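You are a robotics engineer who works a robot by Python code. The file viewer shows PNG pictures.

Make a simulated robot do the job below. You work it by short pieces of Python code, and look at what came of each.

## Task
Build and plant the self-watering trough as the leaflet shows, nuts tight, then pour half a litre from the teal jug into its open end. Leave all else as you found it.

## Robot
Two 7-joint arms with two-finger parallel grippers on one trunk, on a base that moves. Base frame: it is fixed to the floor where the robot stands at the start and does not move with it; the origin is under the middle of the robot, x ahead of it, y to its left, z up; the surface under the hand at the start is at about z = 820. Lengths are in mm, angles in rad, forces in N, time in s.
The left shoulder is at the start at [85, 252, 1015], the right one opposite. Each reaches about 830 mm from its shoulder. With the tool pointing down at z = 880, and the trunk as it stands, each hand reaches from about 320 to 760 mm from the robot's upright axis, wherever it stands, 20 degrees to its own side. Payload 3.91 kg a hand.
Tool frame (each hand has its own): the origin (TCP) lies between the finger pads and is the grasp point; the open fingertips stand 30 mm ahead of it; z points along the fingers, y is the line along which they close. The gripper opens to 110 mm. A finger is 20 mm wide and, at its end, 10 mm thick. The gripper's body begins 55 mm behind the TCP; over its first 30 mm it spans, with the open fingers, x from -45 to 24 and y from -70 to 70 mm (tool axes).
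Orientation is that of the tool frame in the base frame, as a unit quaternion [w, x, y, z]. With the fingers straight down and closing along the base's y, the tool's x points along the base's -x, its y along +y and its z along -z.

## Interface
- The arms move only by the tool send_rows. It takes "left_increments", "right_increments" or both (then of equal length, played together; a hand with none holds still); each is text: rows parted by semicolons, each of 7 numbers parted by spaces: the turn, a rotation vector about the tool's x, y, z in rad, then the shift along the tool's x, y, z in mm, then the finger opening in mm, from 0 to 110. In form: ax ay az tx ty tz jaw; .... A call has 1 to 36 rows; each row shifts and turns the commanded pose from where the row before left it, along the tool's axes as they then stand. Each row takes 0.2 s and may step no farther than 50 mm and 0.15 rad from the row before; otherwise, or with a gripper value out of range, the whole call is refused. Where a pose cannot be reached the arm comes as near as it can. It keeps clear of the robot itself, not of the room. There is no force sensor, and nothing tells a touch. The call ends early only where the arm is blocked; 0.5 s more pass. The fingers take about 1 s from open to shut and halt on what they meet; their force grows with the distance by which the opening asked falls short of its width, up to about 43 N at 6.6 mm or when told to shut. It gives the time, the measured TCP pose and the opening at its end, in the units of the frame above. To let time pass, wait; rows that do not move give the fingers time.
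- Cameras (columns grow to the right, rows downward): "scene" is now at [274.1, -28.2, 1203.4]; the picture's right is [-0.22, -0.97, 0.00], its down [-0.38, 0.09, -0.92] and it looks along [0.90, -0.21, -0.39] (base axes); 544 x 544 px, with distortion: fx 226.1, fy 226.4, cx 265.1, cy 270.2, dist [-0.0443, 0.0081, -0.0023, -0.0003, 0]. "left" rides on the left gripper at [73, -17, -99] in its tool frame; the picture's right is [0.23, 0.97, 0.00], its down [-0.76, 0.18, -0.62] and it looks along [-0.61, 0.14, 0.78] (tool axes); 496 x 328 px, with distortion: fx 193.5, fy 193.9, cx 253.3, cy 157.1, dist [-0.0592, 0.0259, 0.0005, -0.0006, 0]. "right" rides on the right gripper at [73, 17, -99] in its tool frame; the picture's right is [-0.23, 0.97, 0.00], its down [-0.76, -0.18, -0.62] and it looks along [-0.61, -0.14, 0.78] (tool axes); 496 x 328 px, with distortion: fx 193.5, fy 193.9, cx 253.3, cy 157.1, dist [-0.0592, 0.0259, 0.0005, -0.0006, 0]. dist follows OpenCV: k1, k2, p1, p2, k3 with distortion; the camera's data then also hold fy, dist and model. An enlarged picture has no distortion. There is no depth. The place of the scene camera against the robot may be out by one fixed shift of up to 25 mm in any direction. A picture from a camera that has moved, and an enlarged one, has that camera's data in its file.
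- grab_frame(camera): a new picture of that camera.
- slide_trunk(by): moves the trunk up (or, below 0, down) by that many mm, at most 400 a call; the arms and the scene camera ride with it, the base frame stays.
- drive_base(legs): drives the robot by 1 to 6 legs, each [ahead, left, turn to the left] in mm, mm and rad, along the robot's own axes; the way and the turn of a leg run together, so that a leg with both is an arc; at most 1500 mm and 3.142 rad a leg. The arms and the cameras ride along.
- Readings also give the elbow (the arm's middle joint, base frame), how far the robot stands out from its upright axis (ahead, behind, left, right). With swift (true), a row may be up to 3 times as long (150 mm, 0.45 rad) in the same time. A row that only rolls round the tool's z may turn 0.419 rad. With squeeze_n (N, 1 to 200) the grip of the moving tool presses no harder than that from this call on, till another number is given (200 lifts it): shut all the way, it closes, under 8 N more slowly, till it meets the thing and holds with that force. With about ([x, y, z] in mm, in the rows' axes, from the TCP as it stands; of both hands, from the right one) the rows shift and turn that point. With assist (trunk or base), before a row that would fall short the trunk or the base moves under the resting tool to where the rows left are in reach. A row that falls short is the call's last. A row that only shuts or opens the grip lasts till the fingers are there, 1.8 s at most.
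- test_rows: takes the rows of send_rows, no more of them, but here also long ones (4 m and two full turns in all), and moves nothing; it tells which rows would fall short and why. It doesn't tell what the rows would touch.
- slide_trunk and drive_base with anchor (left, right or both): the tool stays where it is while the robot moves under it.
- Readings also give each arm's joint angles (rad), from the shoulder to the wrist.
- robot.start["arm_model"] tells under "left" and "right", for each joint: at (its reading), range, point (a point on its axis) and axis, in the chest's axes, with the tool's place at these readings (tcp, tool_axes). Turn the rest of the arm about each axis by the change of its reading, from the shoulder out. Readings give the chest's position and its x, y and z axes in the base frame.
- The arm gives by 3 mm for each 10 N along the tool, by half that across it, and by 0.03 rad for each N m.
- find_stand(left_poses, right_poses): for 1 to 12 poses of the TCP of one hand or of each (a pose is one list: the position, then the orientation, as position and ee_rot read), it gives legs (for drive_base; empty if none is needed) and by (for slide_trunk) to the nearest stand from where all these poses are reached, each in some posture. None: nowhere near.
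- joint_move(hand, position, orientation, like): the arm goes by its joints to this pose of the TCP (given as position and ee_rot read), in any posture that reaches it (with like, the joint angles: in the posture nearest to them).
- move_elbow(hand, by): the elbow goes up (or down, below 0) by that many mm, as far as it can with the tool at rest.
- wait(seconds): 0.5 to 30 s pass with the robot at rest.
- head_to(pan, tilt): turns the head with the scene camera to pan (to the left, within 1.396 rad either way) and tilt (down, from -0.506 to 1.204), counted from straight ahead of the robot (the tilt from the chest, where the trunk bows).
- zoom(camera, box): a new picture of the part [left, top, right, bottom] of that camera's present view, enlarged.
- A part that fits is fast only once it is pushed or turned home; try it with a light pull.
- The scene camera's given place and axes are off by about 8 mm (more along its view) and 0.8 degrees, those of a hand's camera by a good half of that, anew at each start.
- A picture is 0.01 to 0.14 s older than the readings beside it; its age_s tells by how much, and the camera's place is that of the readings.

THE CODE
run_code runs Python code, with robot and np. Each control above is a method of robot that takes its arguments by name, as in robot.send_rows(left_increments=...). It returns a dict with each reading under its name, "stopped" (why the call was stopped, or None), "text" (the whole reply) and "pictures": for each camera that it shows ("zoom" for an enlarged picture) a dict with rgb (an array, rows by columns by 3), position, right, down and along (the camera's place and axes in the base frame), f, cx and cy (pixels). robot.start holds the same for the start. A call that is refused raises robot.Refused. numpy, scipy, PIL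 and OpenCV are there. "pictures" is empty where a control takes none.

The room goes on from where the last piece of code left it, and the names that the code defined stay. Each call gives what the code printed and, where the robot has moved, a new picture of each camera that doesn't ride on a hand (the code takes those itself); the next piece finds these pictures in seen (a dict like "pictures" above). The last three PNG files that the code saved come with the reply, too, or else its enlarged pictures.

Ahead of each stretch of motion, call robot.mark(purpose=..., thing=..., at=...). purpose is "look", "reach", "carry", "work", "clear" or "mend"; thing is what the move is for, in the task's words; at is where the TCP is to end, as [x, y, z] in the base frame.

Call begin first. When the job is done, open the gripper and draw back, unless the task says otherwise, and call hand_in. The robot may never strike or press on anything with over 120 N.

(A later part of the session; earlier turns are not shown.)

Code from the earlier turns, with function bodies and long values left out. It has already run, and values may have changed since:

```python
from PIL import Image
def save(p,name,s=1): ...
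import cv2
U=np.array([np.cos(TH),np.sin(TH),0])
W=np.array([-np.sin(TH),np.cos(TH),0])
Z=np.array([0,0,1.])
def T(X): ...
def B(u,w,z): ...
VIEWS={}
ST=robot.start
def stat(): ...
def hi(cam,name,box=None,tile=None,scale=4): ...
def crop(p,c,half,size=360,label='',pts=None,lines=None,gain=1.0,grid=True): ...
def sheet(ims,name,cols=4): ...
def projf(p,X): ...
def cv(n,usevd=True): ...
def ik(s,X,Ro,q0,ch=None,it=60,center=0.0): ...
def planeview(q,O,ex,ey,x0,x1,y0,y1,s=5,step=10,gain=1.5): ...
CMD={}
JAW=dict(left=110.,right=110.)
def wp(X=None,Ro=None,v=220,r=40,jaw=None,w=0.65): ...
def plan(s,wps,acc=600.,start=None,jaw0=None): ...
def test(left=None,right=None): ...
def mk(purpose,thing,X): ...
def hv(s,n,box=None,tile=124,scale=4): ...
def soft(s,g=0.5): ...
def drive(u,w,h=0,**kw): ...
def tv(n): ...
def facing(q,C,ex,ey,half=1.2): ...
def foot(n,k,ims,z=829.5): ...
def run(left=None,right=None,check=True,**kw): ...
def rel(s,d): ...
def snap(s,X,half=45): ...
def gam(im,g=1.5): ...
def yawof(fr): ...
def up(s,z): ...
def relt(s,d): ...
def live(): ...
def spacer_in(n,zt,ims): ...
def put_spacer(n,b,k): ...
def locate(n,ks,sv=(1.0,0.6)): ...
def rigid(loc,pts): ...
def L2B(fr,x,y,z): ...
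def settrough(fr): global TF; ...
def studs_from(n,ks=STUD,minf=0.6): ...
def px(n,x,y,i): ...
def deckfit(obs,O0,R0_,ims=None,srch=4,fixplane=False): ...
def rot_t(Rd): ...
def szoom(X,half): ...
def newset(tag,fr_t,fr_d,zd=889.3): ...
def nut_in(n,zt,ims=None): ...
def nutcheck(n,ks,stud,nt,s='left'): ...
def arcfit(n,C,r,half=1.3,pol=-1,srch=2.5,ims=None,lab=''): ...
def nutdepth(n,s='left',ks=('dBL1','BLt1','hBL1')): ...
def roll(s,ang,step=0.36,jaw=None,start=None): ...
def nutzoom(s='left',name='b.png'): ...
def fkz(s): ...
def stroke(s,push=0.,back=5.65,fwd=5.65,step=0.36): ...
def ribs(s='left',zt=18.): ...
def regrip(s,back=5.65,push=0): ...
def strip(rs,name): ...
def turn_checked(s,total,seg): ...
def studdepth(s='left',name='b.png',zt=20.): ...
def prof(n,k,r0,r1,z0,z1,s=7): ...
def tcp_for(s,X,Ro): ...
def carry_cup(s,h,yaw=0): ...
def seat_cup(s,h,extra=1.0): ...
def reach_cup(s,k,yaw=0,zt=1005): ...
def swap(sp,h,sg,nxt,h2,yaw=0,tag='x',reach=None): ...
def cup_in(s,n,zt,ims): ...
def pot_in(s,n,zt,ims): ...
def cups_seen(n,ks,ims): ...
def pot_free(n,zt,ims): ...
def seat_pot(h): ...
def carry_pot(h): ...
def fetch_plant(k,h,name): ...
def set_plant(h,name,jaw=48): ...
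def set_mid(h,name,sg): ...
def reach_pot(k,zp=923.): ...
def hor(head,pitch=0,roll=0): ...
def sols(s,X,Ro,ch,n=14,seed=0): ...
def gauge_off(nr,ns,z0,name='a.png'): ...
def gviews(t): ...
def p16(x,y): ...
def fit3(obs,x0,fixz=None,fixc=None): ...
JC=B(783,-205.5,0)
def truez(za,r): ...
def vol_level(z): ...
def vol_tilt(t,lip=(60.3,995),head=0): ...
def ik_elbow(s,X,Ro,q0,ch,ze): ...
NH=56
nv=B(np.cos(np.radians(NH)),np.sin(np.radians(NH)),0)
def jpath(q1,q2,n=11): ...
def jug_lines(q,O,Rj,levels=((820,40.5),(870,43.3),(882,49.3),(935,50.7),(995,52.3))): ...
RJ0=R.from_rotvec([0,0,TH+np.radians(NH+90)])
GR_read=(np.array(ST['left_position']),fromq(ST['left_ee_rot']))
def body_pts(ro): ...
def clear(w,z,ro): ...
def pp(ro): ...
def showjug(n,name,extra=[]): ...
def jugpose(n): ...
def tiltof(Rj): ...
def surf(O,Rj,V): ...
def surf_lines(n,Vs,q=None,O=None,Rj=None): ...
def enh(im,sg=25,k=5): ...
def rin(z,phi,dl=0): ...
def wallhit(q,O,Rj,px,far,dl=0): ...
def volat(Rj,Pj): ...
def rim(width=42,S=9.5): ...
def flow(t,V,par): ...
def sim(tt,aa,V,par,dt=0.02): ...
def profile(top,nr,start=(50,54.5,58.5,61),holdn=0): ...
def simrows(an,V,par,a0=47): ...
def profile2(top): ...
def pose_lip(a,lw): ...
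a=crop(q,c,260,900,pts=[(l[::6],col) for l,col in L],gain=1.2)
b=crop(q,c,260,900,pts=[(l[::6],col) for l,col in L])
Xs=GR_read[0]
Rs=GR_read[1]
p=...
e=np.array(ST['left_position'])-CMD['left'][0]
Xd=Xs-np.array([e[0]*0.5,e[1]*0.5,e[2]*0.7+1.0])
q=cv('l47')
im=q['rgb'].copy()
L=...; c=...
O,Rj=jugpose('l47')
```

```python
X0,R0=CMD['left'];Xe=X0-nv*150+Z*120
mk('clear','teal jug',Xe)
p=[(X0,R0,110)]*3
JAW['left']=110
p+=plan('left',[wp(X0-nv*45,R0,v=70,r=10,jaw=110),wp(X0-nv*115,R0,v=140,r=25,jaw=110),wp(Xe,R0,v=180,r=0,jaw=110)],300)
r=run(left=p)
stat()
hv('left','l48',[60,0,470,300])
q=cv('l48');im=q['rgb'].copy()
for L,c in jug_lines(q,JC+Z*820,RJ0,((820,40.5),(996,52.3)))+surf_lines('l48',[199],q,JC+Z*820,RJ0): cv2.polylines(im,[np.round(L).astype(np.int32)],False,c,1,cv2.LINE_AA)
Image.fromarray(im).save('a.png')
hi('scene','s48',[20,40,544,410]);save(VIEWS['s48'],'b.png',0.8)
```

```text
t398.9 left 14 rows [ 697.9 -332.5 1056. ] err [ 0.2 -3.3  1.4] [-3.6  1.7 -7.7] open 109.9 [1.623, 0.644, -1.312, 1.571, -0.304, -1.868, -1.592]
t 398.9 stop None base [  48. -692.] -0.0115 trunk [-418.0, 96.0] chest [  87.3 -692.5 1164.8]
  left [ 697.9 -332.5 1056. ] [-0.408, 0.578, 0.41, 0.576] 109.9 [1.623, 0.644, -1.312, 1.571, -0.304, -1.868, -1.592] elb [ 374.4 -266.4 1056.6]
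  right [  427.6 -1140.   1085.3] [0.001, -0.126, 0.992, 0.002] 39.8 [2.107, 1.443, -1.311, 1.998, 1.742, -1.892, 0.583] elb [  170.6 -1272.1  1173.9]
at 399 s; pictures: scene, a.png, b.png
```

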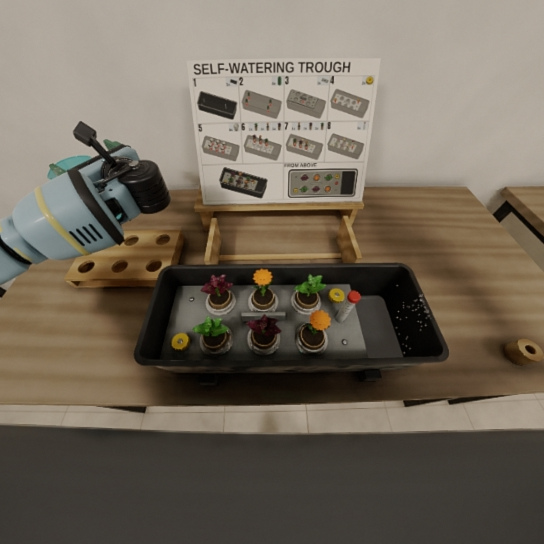

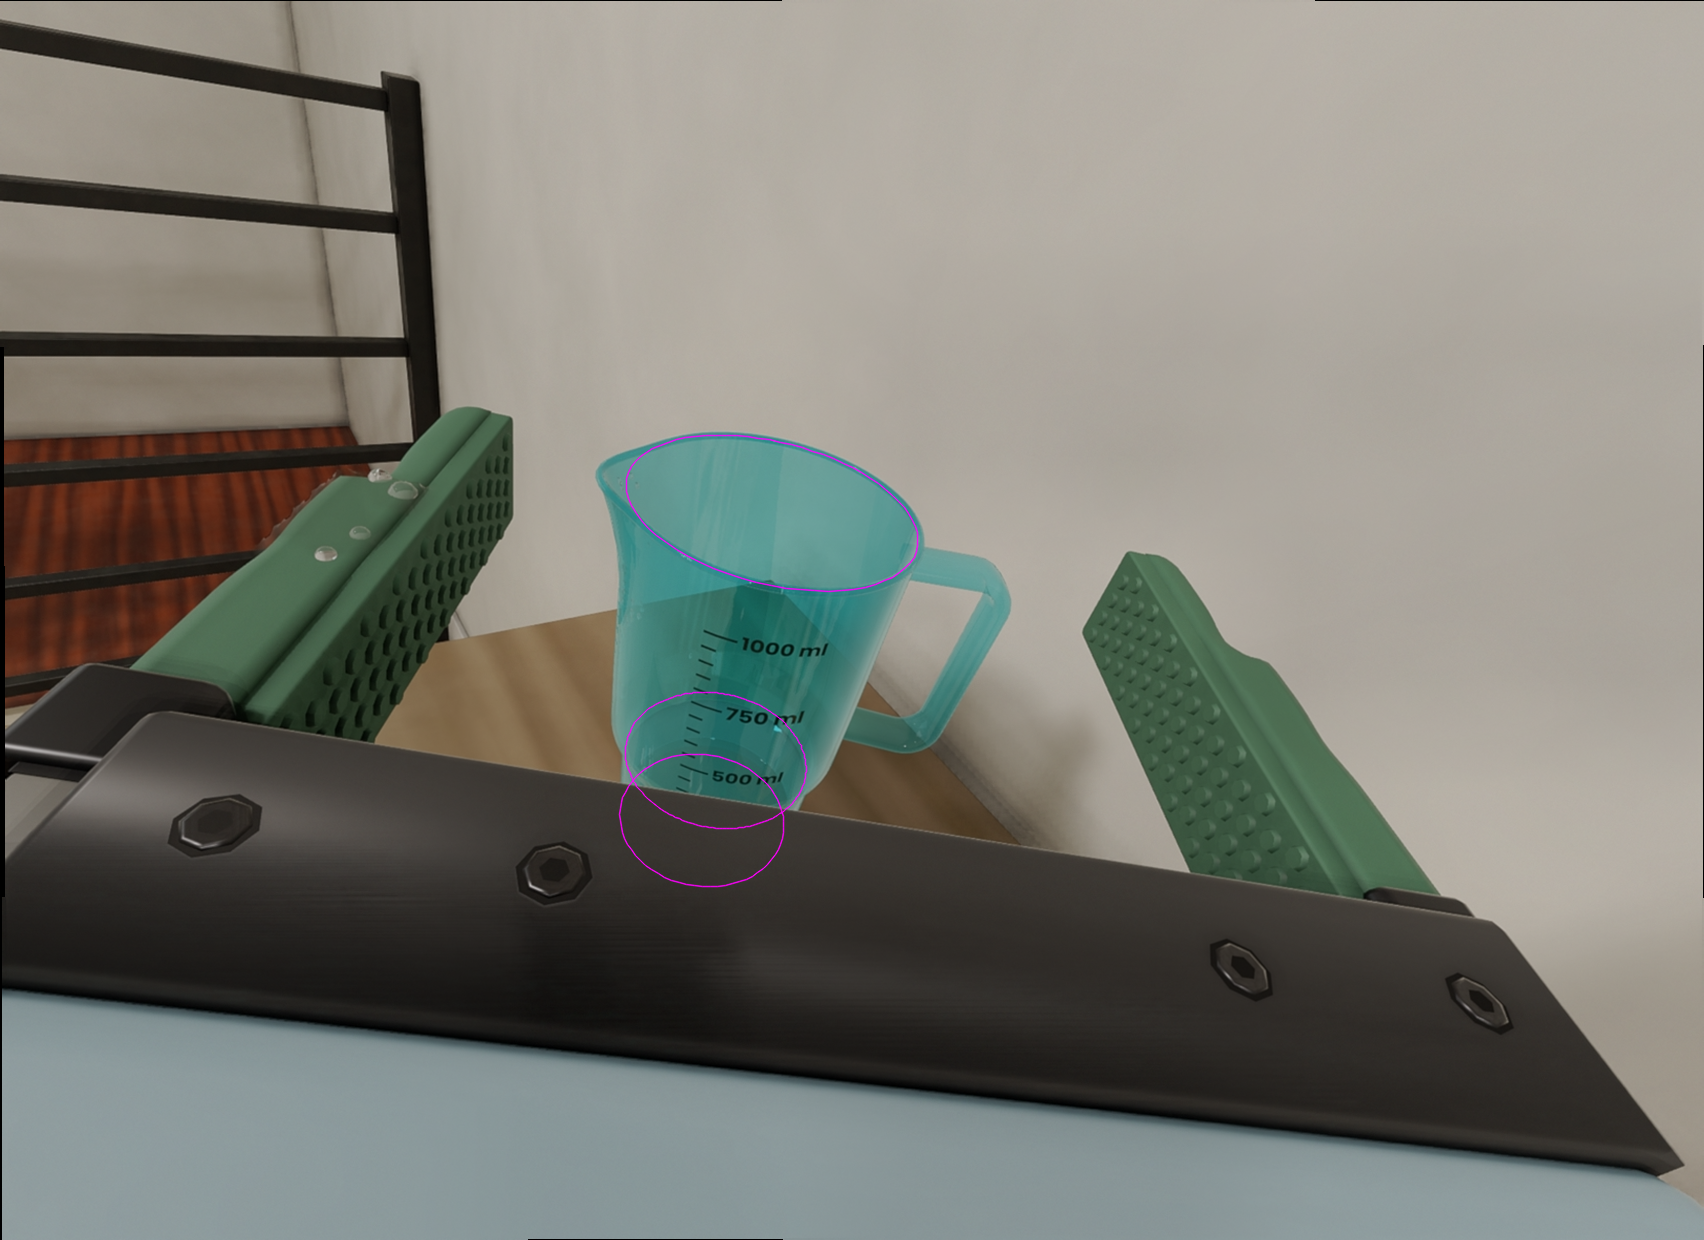

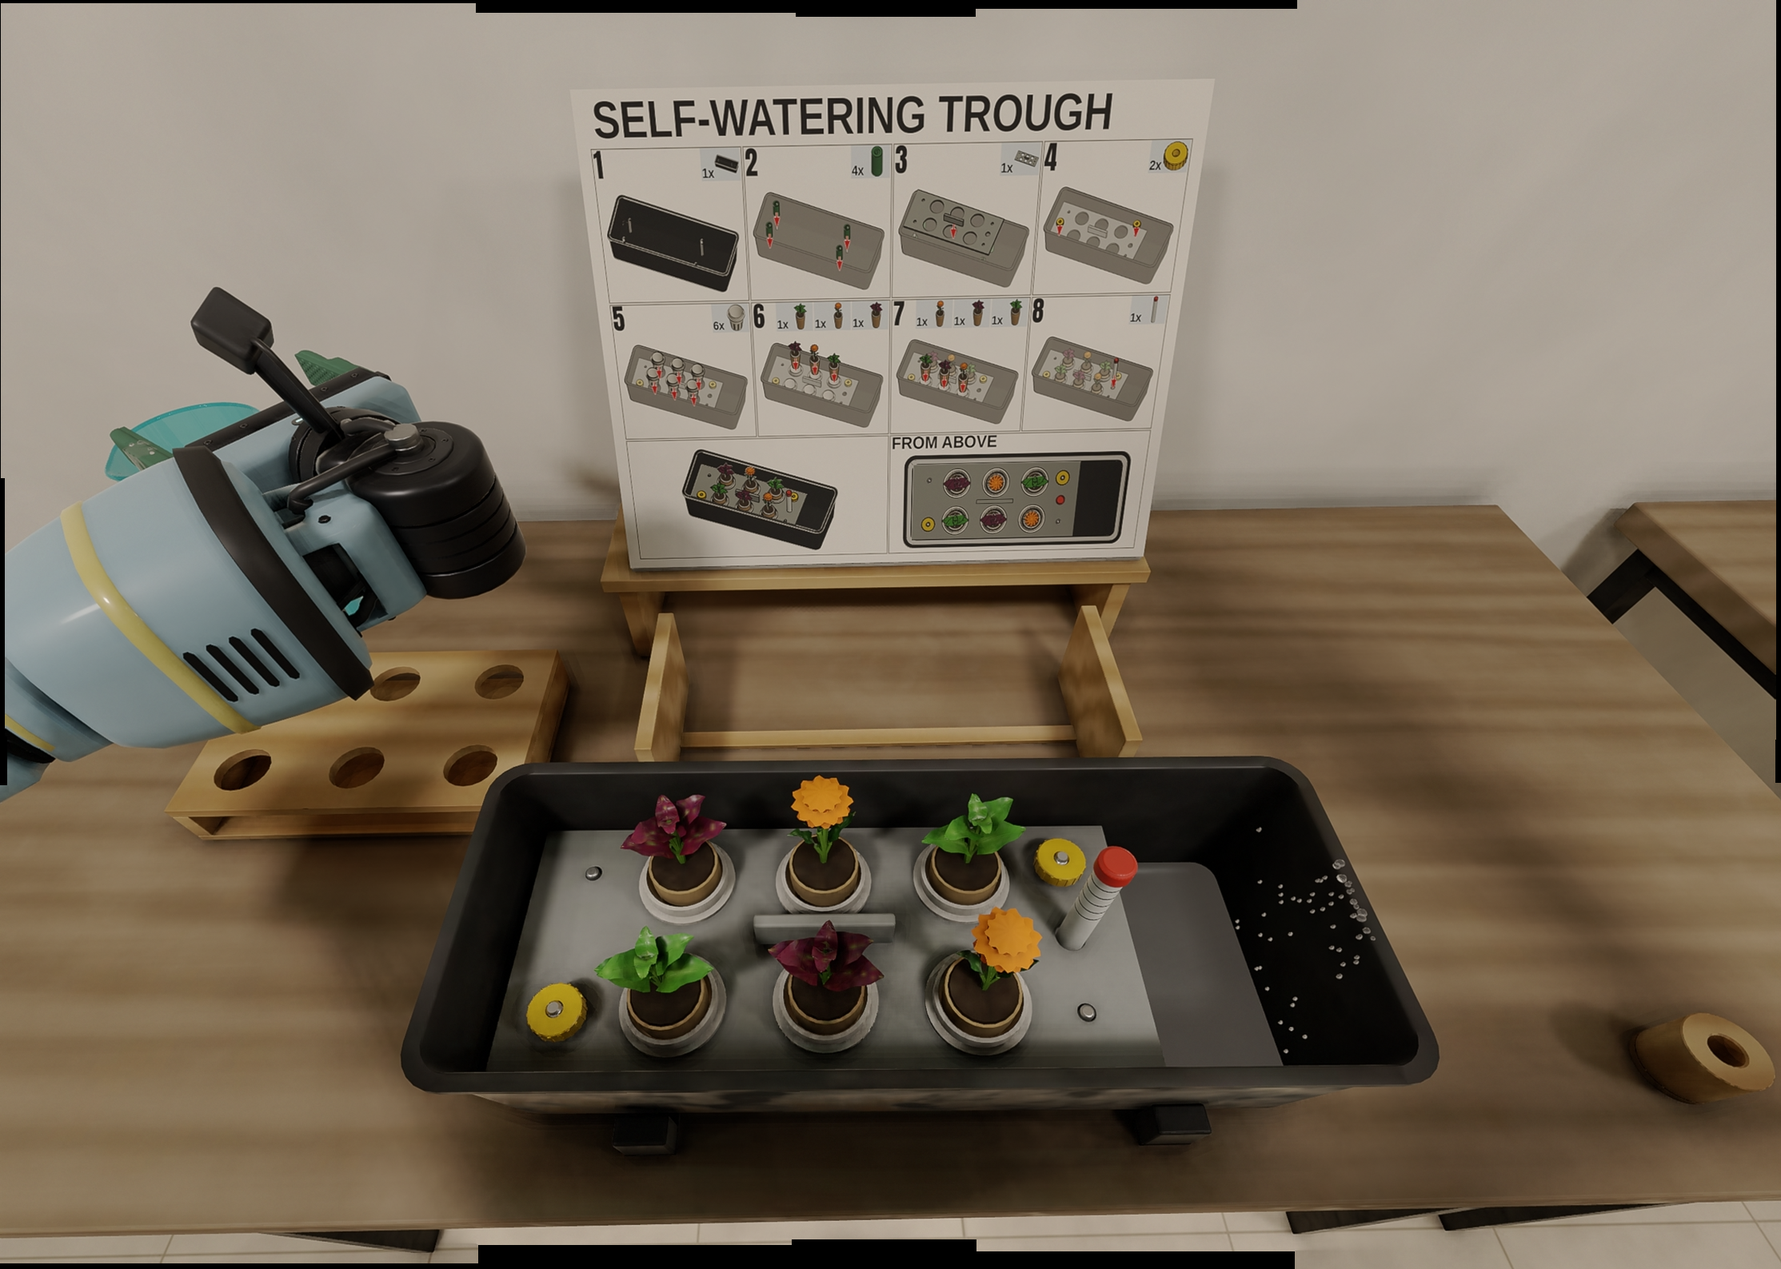

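```python
hv('right','r49',[0,0,496,260])
q=cv('r49');save(VIEWS['r49'],'a.png',0.7)
Image.fromarray(planeview(q,B(0,0,820),-W,-U,940,1130,-520,-290,s=4,step=20,gain=1.5)).save('b.png')
```

```text
at 399 s; pictures: a.png, b.png
```

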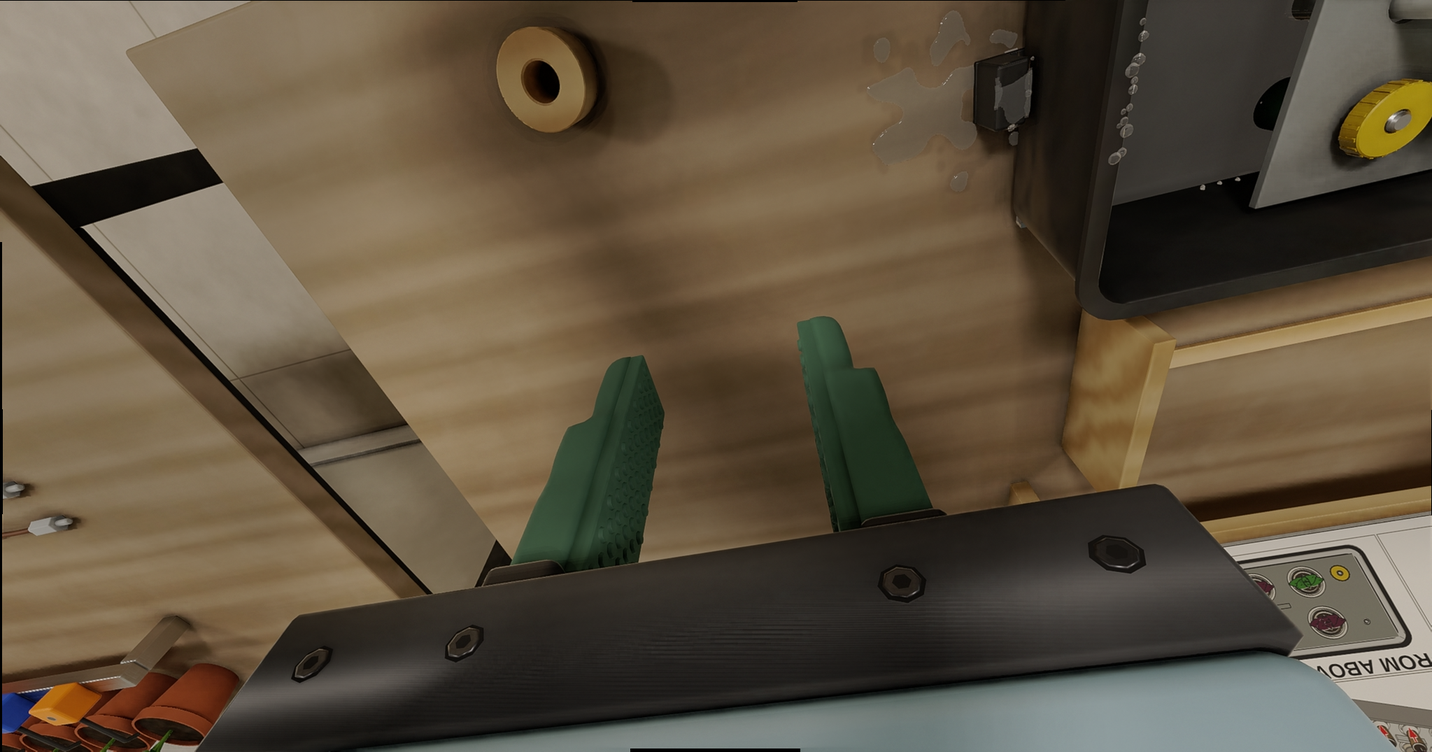

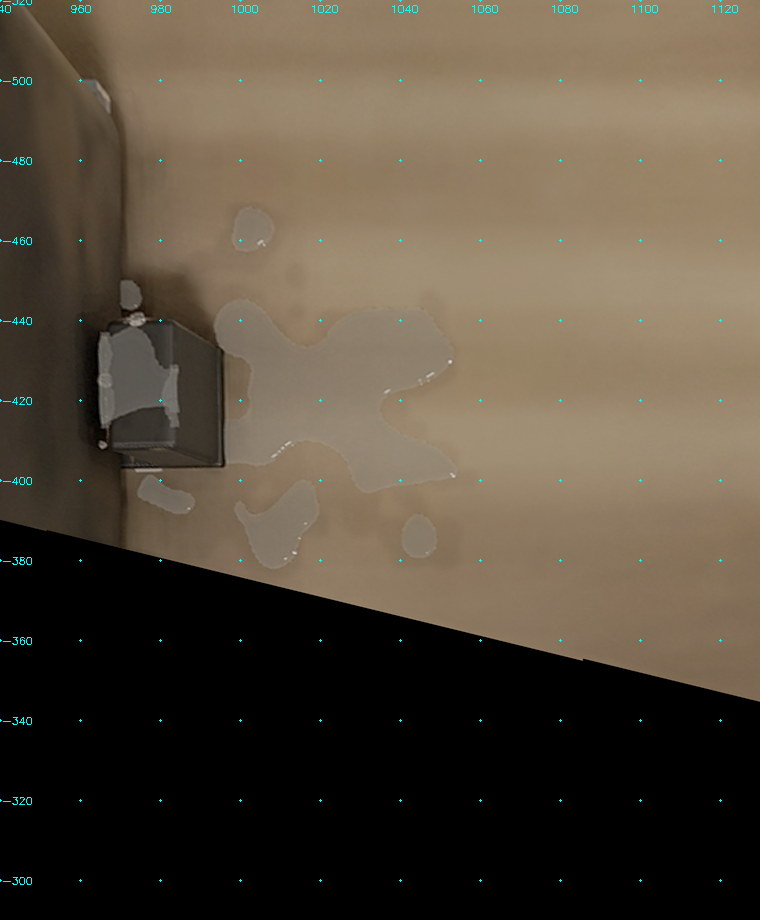

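Request:
hand_in()

```text
Handed in.
```

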